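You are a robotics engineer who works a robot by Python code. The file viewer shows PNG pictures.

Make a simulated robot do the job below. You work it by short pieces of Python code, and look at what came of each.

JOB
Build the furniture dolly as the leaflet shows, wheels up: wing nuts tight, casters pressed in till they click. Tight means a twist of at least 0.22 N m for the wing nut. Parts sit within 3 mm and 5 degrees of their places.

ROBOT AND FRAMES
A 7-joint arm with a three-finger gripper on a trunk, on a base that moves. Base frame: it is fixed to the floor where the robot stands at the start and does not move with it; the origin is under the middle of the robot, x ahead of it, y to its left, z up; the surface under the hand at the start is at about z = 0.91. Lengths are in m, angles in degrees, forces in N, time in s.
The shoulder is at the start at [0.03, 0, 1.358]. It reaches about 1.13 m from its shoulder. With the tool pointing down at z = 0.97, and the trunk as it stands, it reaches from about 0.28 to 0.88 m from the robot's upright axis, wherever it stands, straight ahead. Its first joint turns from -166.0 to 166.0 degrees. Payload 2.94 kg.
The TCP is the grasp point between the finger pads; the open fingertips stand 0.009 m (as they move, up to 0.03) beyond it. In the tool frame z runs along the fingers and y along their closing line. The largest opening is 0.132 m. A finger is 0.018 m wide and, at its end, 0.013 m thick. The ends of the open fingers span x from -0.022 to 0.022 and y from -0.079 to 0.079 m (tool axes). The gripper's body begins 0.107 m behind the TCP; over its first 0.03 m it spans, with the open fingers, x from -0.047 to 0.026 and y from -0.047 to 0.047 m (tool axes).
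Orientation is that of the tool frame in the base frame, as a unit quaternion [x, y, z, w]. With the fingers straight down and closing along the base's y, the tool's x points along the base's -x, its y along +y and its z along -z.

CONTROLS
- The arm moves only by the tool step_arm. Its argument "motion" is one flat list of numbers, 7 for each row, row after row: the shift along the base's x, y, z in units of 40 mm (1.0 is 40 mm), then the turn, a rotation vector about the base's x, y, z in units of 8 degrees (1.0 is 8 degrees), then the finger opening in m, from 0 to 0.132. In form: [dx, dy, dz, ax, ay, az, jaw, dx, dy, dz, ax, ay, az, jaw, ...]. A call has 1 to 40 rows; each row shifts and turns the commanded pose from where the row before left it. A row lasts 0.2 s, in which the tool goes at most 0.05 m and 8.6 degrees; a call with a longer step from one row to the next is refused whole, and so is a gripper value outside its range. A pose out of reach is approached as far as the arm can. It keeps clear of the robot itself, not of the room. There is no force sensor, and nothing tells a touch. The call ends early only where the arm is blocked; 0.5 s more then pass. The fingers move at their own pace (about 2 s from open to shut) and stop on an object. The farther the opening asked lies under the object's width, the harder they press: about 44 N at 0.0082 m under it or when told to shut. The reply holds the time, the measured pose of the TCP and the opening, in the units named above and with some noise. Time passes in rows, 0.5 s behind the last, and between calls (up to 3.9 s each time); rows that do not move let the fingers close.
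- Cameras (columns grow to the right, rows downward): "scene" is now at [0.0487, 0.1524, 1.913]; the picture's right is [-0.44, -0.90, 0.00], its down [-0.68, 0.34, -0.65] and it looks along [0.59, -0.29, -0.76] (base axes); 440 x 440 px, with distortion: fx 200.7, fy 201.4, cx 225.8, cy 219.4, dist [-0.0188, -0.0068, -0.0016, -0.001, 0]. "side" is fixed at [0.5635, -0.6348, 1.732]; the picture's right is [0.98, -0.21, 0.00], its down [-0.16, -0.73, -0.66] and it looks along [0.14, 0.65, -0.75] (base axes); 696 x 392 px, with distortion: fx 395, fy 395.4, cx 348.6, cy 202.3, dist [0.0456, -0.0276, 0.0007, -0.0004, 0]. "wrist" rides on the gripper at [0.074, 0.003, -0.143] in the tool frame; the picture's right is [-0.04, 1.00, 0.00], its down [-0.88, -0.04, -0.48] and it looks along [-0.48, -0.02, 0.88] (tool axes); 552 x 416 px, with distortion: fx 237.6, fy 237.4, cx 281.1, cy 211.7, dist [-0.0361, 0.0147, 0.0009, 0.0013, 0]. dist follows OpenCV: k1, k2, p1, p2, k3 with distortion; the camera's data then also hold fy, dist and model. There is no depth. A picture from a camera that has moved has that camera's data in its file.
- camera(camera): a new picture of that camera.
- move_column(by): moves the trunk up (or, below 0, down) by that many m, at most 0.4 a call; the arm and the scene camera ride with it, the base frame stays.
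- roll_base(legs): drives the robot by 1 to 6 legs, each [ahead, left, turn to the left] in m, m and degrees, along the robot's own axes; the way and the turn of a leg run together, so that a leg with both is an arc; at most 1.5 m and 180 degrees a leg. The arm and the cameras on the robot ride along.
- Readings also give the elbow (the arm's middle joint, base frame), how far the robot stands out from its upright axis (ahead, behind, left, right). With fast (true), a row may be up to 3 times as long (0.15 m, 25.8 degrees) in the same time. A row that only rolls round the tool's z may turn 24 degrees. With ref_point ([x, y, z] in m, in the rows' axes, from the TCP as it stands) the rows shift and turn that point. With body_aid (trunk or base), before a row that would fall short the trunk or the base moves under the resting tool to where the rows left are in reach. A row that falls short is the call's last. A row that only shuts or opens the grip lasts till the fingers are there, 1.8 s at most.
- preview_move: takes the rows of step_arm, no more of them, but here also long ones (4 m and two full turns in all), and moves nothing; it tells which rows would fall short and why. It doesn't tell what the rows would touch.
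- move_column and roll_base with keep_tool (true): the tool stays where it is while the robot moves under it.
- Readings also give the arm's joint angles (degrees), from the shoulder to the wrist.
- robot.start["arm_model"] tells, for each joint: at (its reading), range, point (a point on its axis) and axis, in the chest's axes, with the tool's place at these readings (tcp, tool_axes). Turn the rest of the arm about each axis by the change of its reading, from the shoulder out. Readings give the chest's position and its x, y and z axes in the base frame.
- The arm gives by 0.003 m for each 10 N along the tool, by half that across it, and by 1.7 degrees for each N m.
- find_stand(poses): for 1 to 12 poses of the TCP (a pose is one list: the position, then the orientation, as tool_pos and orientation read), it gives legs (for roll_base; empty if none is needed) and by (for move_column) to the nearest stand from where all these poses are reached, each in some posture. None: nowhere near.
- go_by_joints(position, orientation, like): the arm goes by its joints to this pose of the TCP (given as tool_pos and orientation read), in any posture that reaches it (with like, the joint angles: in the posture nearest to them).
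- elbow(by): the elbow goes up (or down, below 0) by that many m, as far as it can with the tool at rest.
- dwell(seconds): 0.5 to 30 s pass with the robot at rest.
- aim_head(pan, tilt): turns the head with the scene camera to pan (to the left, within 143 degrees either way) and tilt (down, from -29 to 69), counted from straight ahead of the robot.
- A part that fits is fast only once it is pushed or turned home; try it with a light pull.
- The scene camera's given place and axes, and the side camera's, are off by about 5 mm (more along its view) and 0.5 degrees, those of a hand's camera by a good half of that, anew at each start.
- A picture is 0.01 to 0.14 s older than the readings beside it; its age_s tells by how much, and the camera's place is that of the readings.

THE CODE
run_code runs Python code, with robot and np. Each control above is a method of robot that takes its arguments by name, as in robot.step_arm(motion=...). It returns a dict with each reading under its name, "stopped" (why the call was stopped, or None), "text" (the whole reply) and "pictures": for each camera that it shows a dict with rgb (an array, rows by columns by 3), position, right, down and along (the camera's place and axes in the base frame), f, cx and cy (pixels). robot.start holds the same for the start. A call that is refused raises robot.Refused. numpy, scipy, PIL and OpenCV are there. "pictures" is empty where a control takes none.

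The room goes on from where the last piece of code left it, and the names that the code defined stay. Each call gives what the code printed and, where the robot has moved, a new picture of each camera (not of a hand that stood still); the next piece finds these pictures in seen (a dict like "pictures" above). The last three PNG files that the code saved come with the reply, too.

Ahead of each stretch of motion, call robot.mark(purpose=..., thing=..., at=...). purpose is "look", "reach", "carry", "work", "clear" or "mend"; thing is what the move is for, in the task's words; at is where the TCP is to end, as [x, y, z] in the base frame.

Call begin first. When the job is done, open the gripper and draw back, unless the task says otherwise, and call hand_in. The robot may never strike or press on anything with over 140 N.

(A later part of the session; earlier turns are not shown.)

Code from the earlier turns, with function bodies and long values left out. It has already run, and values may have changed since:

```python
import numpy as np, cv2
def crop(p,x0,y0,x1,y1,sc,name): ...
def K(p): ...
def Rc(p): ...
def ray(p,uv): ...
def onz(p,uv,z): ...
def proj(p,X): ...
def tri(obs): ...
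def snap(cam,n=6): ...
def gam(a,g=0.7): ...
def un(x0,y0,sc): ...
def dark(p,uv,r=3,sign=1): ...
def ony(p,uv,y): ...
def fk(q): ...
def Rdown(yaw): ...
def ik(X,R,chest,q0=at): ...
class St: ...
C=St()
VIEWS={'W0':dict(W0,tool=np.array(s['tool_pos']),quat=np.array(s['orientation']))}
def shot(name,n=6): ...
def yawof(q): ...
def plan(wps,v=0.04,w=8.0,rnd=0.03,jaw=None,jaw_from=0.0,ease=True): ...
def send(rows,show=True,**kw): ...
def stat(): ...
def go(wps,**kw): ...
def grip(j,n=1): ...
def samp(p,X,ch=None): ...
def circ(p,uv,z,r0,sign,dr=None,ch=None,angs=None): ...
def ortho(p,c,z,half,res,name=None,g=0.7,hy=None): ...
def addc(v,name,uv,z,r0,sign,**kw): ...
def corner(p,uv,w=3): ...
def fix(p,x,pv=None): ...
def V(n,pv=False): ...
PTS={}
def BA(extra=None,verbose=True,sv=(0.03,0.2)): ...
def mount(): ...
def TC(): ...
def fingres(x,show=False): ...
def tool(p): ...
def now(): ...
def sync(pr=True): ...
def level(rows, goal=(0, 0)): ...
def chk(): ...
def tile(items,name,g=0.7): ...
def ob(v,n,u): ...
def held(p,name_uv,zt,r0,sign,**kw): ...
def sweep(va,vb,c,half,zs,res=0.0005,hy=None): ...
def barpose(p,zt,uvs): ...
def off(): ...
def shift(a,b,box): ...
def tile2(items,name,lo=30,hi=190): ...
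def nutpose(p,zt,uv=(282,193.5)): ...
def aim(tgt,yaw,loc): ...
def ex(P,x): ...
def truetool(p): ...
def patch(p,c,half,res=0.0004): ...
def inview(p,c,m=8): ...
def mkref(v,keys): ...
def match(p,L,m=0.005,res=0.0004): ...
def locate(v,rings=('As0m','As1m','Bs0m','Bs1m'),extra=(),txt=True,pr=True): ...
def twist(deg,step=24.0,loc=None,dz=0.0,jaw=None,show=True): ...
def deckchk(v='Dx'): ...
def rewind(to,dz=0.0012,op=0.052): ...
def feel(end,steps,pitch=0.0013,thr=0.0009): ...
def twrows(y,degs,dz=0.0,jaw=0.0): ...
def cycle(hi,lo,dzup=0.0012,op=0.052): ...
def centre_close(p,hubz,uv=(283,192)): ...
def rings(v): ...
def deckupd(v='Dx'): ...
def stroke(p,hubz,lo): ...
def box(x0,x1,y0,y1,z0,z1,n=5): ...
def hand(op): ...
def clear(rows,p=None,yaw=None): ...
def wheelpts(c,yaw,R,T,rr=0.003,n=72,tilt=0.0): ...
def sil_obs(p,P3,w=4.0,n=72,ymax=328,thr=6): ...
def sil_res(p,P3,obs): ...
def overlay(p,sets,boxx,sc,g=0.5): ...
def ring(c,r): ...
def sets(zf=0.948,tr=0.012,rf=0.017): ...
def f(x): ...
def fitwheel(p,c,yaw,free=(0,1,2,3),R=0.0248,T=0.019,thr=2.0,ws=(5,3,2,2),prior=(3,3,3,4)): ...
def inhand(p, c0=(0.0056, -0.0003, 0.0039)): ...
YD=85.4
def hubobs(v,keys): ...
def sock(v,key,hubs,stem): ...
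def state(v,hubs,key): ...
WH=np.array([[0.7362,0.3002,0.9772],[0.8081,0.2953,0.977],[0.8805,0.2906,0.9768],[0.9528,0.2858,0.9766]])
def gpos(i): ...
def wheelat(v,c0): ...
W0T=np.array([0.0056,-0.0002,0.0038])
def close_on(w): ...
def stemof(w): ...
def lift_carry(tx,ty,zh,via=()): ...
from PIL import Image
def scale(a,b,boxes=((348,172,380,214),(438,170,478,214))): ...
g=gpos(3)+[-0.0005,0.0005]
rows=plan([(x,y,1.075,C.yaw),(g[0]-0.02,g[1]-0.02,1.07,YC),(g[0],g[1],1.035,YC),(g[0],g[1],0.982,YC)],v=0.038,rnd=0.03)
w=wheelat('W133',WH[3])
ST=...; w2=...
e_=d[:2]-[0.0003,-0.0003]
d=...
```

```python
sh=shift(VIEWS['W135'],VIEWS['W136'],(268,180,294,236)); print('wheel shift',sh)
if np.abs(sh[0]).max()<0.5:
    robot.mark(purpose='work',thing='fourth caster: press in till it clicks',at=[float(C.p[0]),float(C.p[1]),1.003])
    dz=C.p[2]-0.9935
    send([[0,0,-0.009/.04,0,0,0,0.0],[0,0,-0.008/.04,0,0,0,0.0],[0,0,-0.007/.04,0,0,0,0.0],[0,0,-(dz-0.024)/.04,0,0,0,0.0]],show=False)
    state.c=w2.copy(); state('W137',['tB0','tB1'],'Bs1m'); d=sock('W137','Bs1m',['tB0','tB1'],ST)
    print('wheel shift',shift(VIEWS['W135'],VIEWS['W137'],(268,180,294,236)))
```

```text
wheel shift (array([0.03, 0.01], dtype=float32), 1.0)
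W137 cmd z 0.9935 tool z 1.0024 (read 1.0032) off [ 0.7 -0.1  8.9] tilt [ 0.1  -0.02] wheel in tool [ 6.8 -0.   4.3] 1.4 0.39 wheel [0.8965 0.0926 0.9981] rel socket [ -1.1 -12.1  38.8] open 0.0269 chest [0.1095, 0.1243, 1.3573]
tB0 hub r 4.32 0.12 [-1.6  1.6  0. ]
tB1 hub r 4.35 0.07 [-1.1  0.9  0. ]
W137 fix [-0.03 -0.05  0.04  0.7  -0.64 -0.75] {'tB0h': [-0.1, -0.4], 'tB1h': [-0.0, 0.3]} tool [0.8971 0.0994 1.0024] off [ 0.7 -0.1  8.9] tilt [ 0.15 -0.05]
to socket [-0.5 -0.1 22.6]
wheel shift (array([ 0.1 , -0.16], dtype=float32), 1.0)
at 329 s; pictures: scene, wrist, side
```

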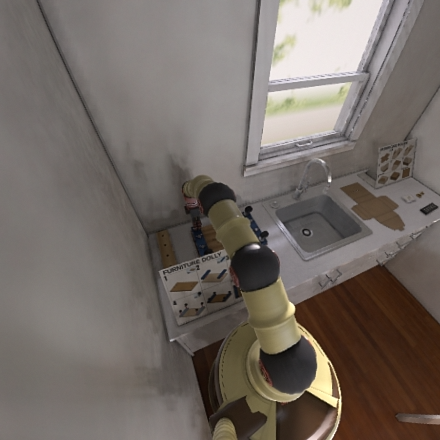

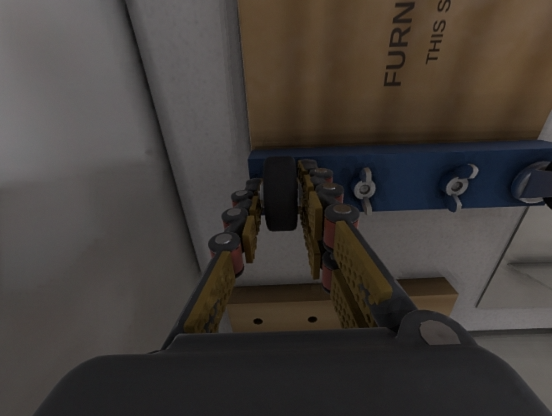

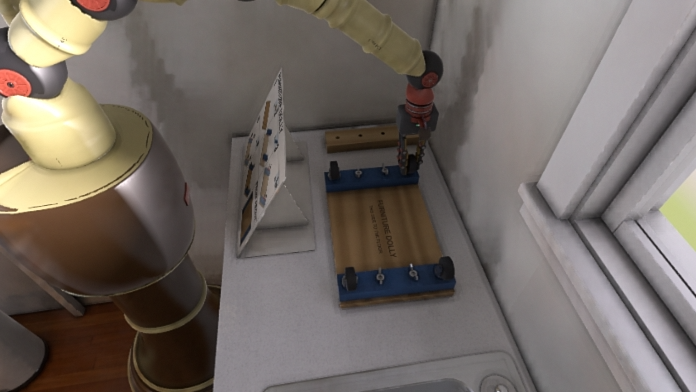

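```python
robot.mark(purpose='work',thing='fourth caster: light pull check',at=[float(C.p[0]),float(C.p[1]),1.003])
send([[0,0,0.0085/.04,0,0,0,0.0],[0,0,0.006/.04,0,0,0,0.0]],show=False)
state.c=w2.copy(); state('W138',['tB0','tB1'],'Bs1m')
BX=((349,168,381,212),(438,166,482,212)); s=scale('W137','W138',BX); print(s.round(2),'dsep %.2f'%(s[1,0]-s[0,0]))
if abs(s[1,0]-s[0,0])<0.35 and np.abs(s).max()<0.8:
    robot.mark(purpose='clear',thing='fourth caster',at=[0.85,0.03,1.16])
    grip(0.048,1); p=shot('W139',8); d=sock('W139','Bs1m',['tB0','tB1'],ST)
    s=scale('W138','W139',BX); print(s.round(2),'dsep %.2f'%(s[1,0]-s[0,0]))
```

```text
W138 cmd z 1.0080 tool z 1.0024 (read 1.0031) off [ 0.7 -0.1 -5.6] tilt [ 0.06 -0.04] wheel in tool [ 6.4 -0.1  4.9] 0.4 0.5 wheel [0.8966 0.093  0.9975] rel socket [ -0.9 -11.7  38.2] open 0.0269 chest [0.1134, 0.123, 1.3572]
[[-0.03 -0.06]
 [-0.1  -0.11]] dsep -0.07
t 330.5 pos [0.8962, 0.1009, 1.0064] err mm [-0.1  1.5 -1.6] yaw 85.38/85.40 tilt [ 0.08 -0.08] open 0.0481 q [1.8, 53.6, 21.5, 53.8, -0.1, 50.6, -87.1] chest [0.1133, 0.1237, 1.3579]
tB0 hub r 4.26 0.07 [-1.1  0.5  0. ]
tB1 hub r 4.56 0.18 [-0.4  0.   0. ]
W139 fix [-0.01 -0.04  0.02  0.18  0.19 -0.75] {'tB0h': [-0.2, -0.2], 'tB1h': [0.2, 0.2]} tool [0.897  0.1007 1.0061] off [ 0.7  1.3 -1.9] tilt [ 0.04 -0.22]
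to socket [-0.3 -1.3 19. ]
[[-1.7  -3.27]
 [-3.1  -3.03]] dsep -1.40
at 331 s; pictures: scene, wrist, side
```

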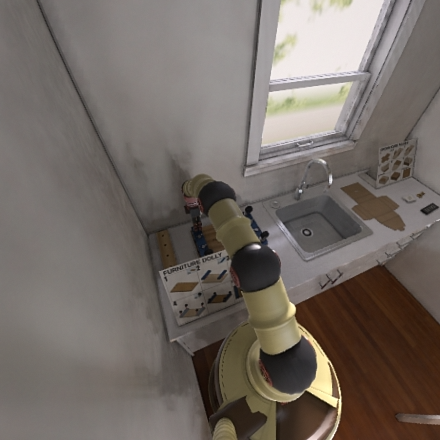

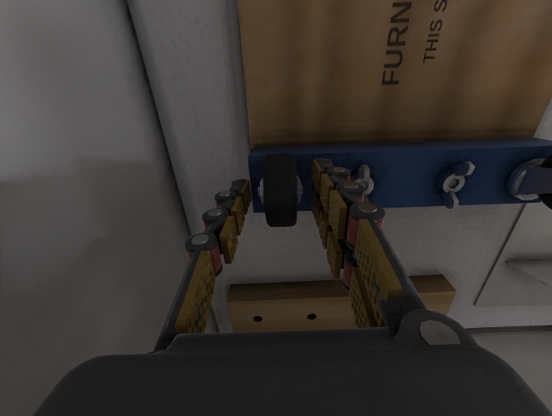

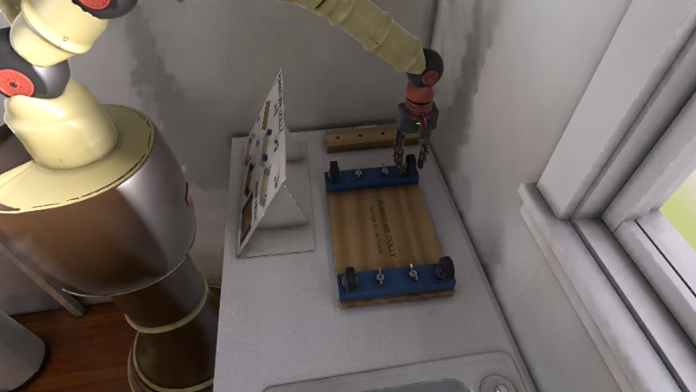

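```python
x,y,z=C.p
robot.mark(purpose='clear',thing='finished dolly',at=[0.80,-0.11,1.18])
rows=plan([(x,y,1.10,C.yaw),(0.80,-0.11,1.18,C.yaw)],v=0.038,rnd=0.035,jaw=0.132,jaw_from=0.4)
print(len(rows),min(clear(rows)))
send(rows)
p=shot('WF',10); VIEWS['DF']=snap('side',10)
Image.fromarray(cv2.resize(gam(p['rgb']).astype(np.uint8),None,fx=2.2,fy=2.2,interpolation=cv2.INTER_CUBIC)).save('a.png')
Image.fromarray(cv2.resize(gam(VIEWS['DF']['rgb'])[110:330,220:500].astype(np.uint8),None,fx=4,fy=4,interpolation=cv2.INTER_CUBIC)).save('b.png')
sc=snap('scene',10); Image.fromarray(cv2.resize(gam(sc['rgb'])[200:335,140:290].astype(np.uint8),None,fx=7,fy=7,interpolation=cv2.INTER_CUBIC)).save('c.png')
```

```text
10 157
t 333.0 pos [0.8008, -0.1106, 1.1777] err mm [ 0.8 -0.6 -2.3] yaw 85.54/85.40 tilt [0.26 0.4 ] open 0.1314 q [19.7, 33.0, 22.1, 67.6, 0.6, 56.9, -105.4] chest [0.1126, 0.121, 1.3566]
at 333 s; pictures: scene, wrist, side, a.png, b.png, c.png
```

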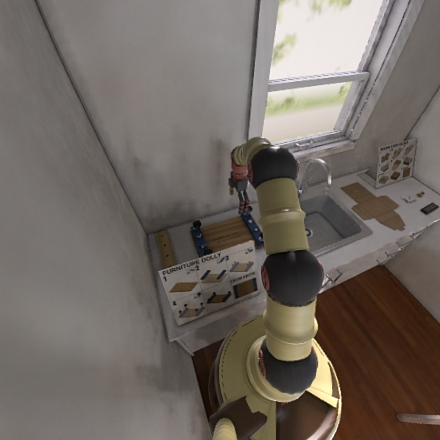

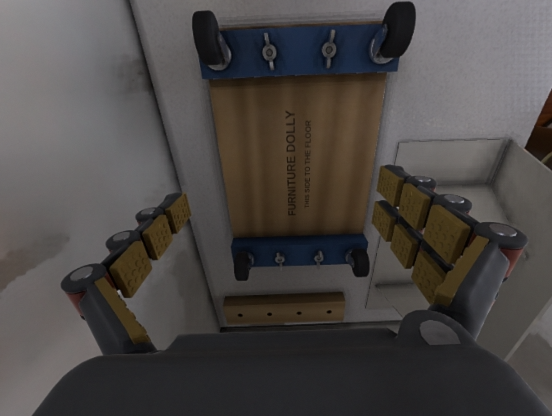

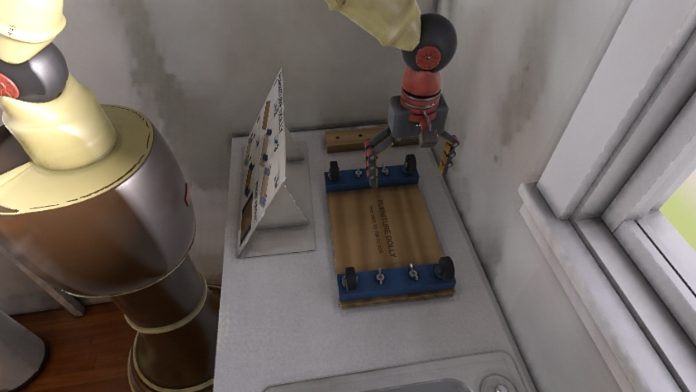

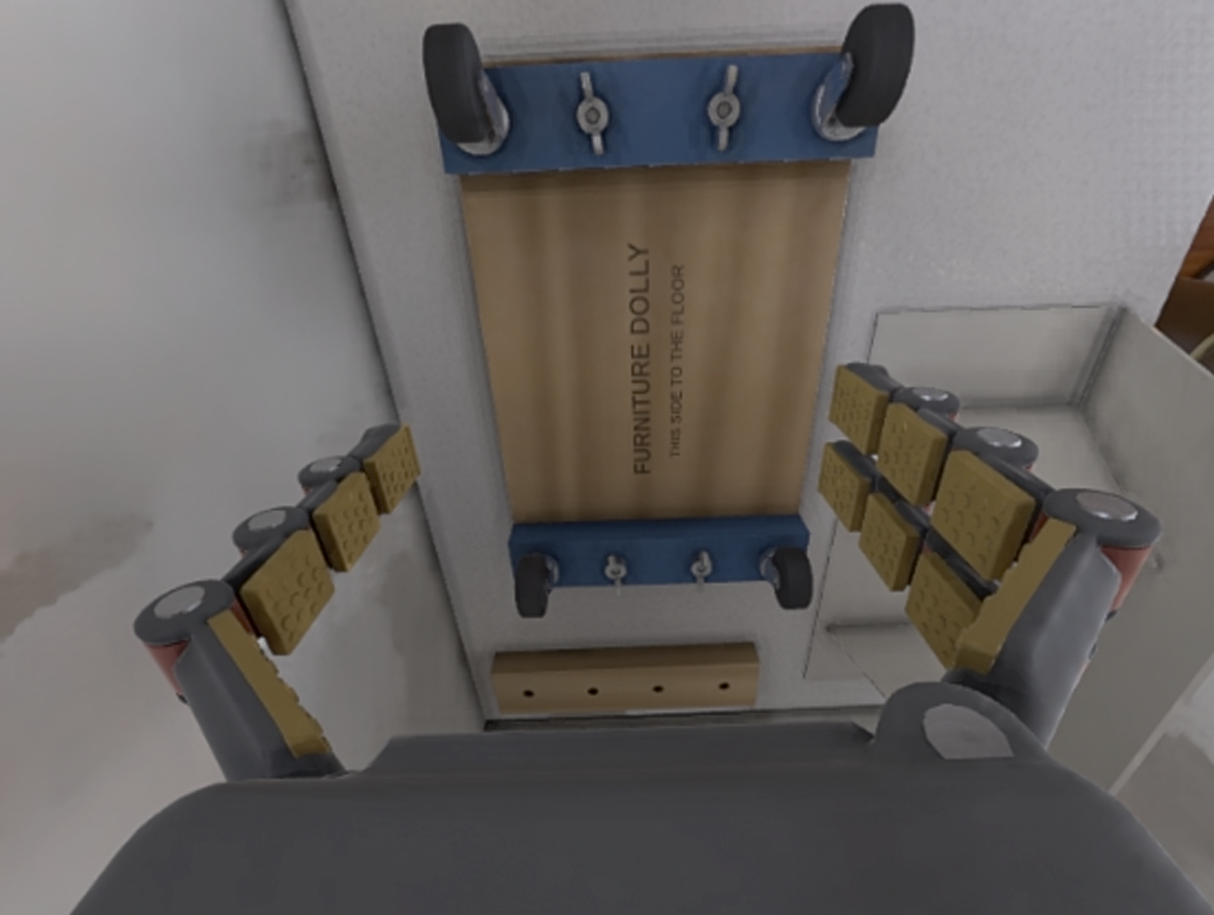

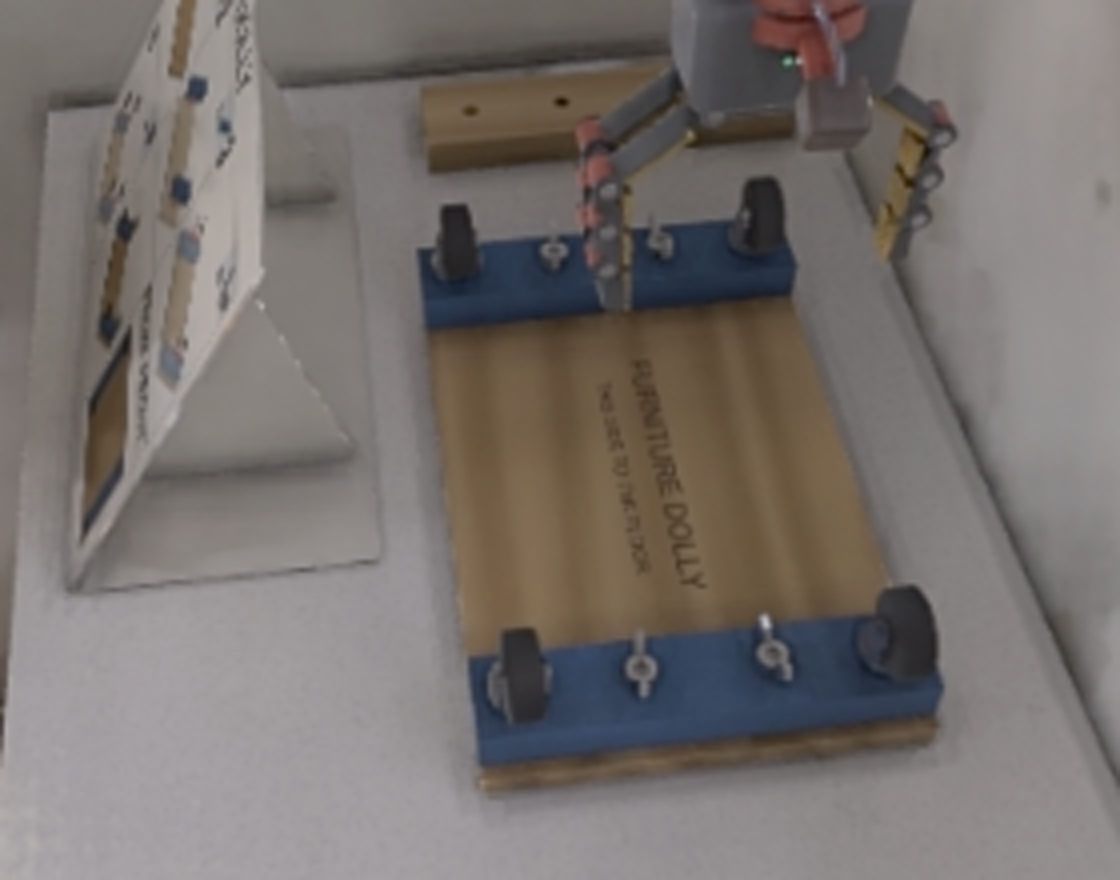

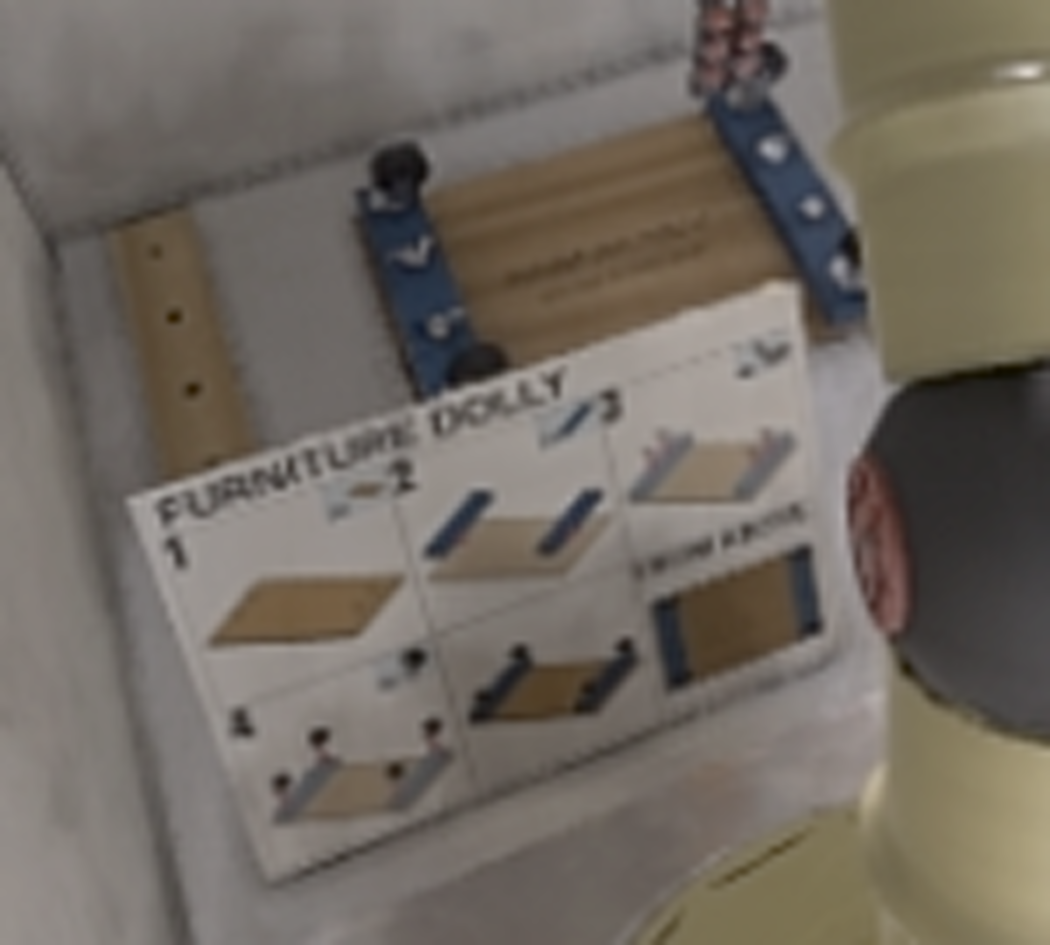

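```python
import io,contextlib
with contextlib.redirect_stdout(io.StringIO()):
    ex_=hubobs('WF',['tA0','tA1','tB0','tB1'])
t,R=locate('WF',rings=(),extra=ex_,txt=True)
ey=np.array([np.cos(np.radians(YD)),np.sin(np.radians(YD)),0])
for k in ('As0m','As1m','Bs0m','Bs1m'):
    c0=PTS[k]-0.012*ey+[0,0,0.039]
    for v,pp in (('wrist',V('WF',True)),('side',V('DF'))):
        c,y_,n_,e=fitwheel(pp,c0,YD-90,prior=(0.6,0.6,3,5),ws=(3,2,2))
        print(k,v,'off mm',((c-c0)*1000).round(1),'heading vs deck %.1f'%(y_-(YD-90)),n_,round(e,2))
# rack and leaflet against an early side picture
for nm,bx in (('rack',(322,125,362,156)),('leaflet',(236,190,300,258))):
    print(nm,shift(VIEWS['D0'],VIEWS['DF'],bx))
```

```text
WF fix [ 0.05 -0.04  0.07  0.8   0.1   0.88] {'txt0': [0.4, -0.0], 'txt1': [0.4, 0.1], 'txt2': [0.3, 1.2], 'txt3': [0.2, 1.1], 'tA0h': [-0.3, -0.1], 'tA1h': [-0.1, -0.2], 'tB0h': [0.1, 0.1], 'tB1h': [0.1, -0.0]} tool [ 0.8021 -0.1122  1.1792] off [ 2.1 -2.2 -0.8] tilt [0.17 0.53]
As0m wrist off mm [-0.7  0.2  0.2] heading vs deck -0.1 57 0.1
As0m side off mm [-0.5  0.9 -0.7] heading vs deck -0.0 72 0.44
As1m wrist off mm [ 0.1 -0.3 -0.9] heading vs deck -0.9 66 0.15
As1m side off mm [-0.7  0.4 -0.8] heading vs deck -0.1 63 0.13
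Bs0m wrist off mm [ 0.1  0.5 -0.4] heading vs deck -0.2 66 0.16
Bs0m side off mm [-0.1 -0.1 -3.5] heading vs deck 5.0 72 0.27
Bs1m wrist off mm [ 0.9  0.1 -0.4] heading vs deck 1.0 61 0.24
Bs1m side off mm [ 0.   0.  -0.7] heading vs deck -1.0 67 0.15
rack (array([-1.9 ,  0.38], dtype=float32), 0.54)
leaflet (array([-2.19, -1.5 ], dtype=float32), 0.22)
at 333 s; pictures: none, as the robot has not moved
```

```python
A=robot.start['pictures']['side']['rgb']; B=VIEWS['DF']['rgb']
f=lambda im:cv2.resize(gam(im)[50:330,210:480].astype(np.uint8),None,fx=2.5,fy=2.5,interpolation=cv2.INTER_CUBIC)
Image.fromarray(np.hstack([f(A),f(B)])).save('a.png')
for nm,bx in (('rack end',(320,138,345,156)),('leaflet top',(268,62,292,100)),('leaflet foot',(232,235,320,262))):
    print(nm,shift({'rgb':A},{'rgb':B},bx),shift(VIEWS['D4'],VIEWS['DF'],bx))
```

```text
rack end (array([-1.23,  0.21], dtype=float32), 0.77) None
leaflet top (array([-0.04, -0.03], dtype=float32), 0.95) None
leaflet foot (array([-0.05, -0.12], dtype=float32), 0.92) (array([-0.03,  0.03], dtype=float32), 0.98)
at 333 s; pictures: a.png
```

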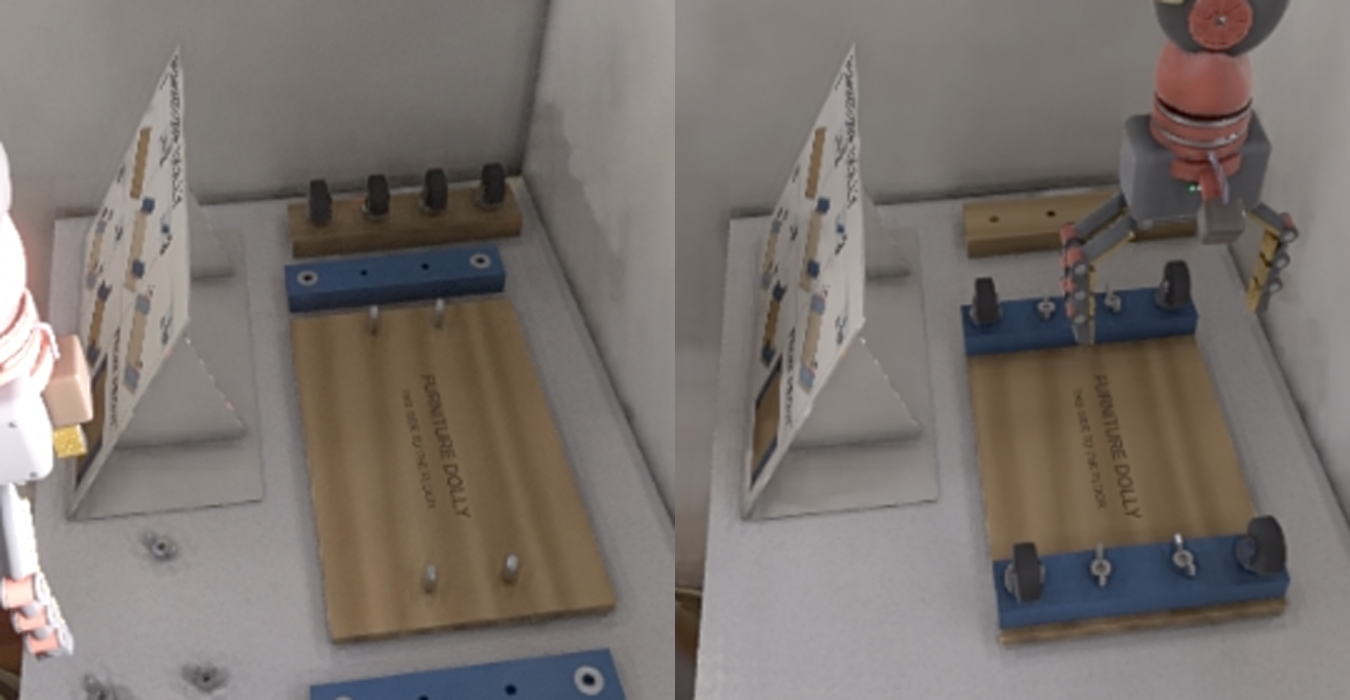

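Request:
hand_in()

```text
Handed in.
```

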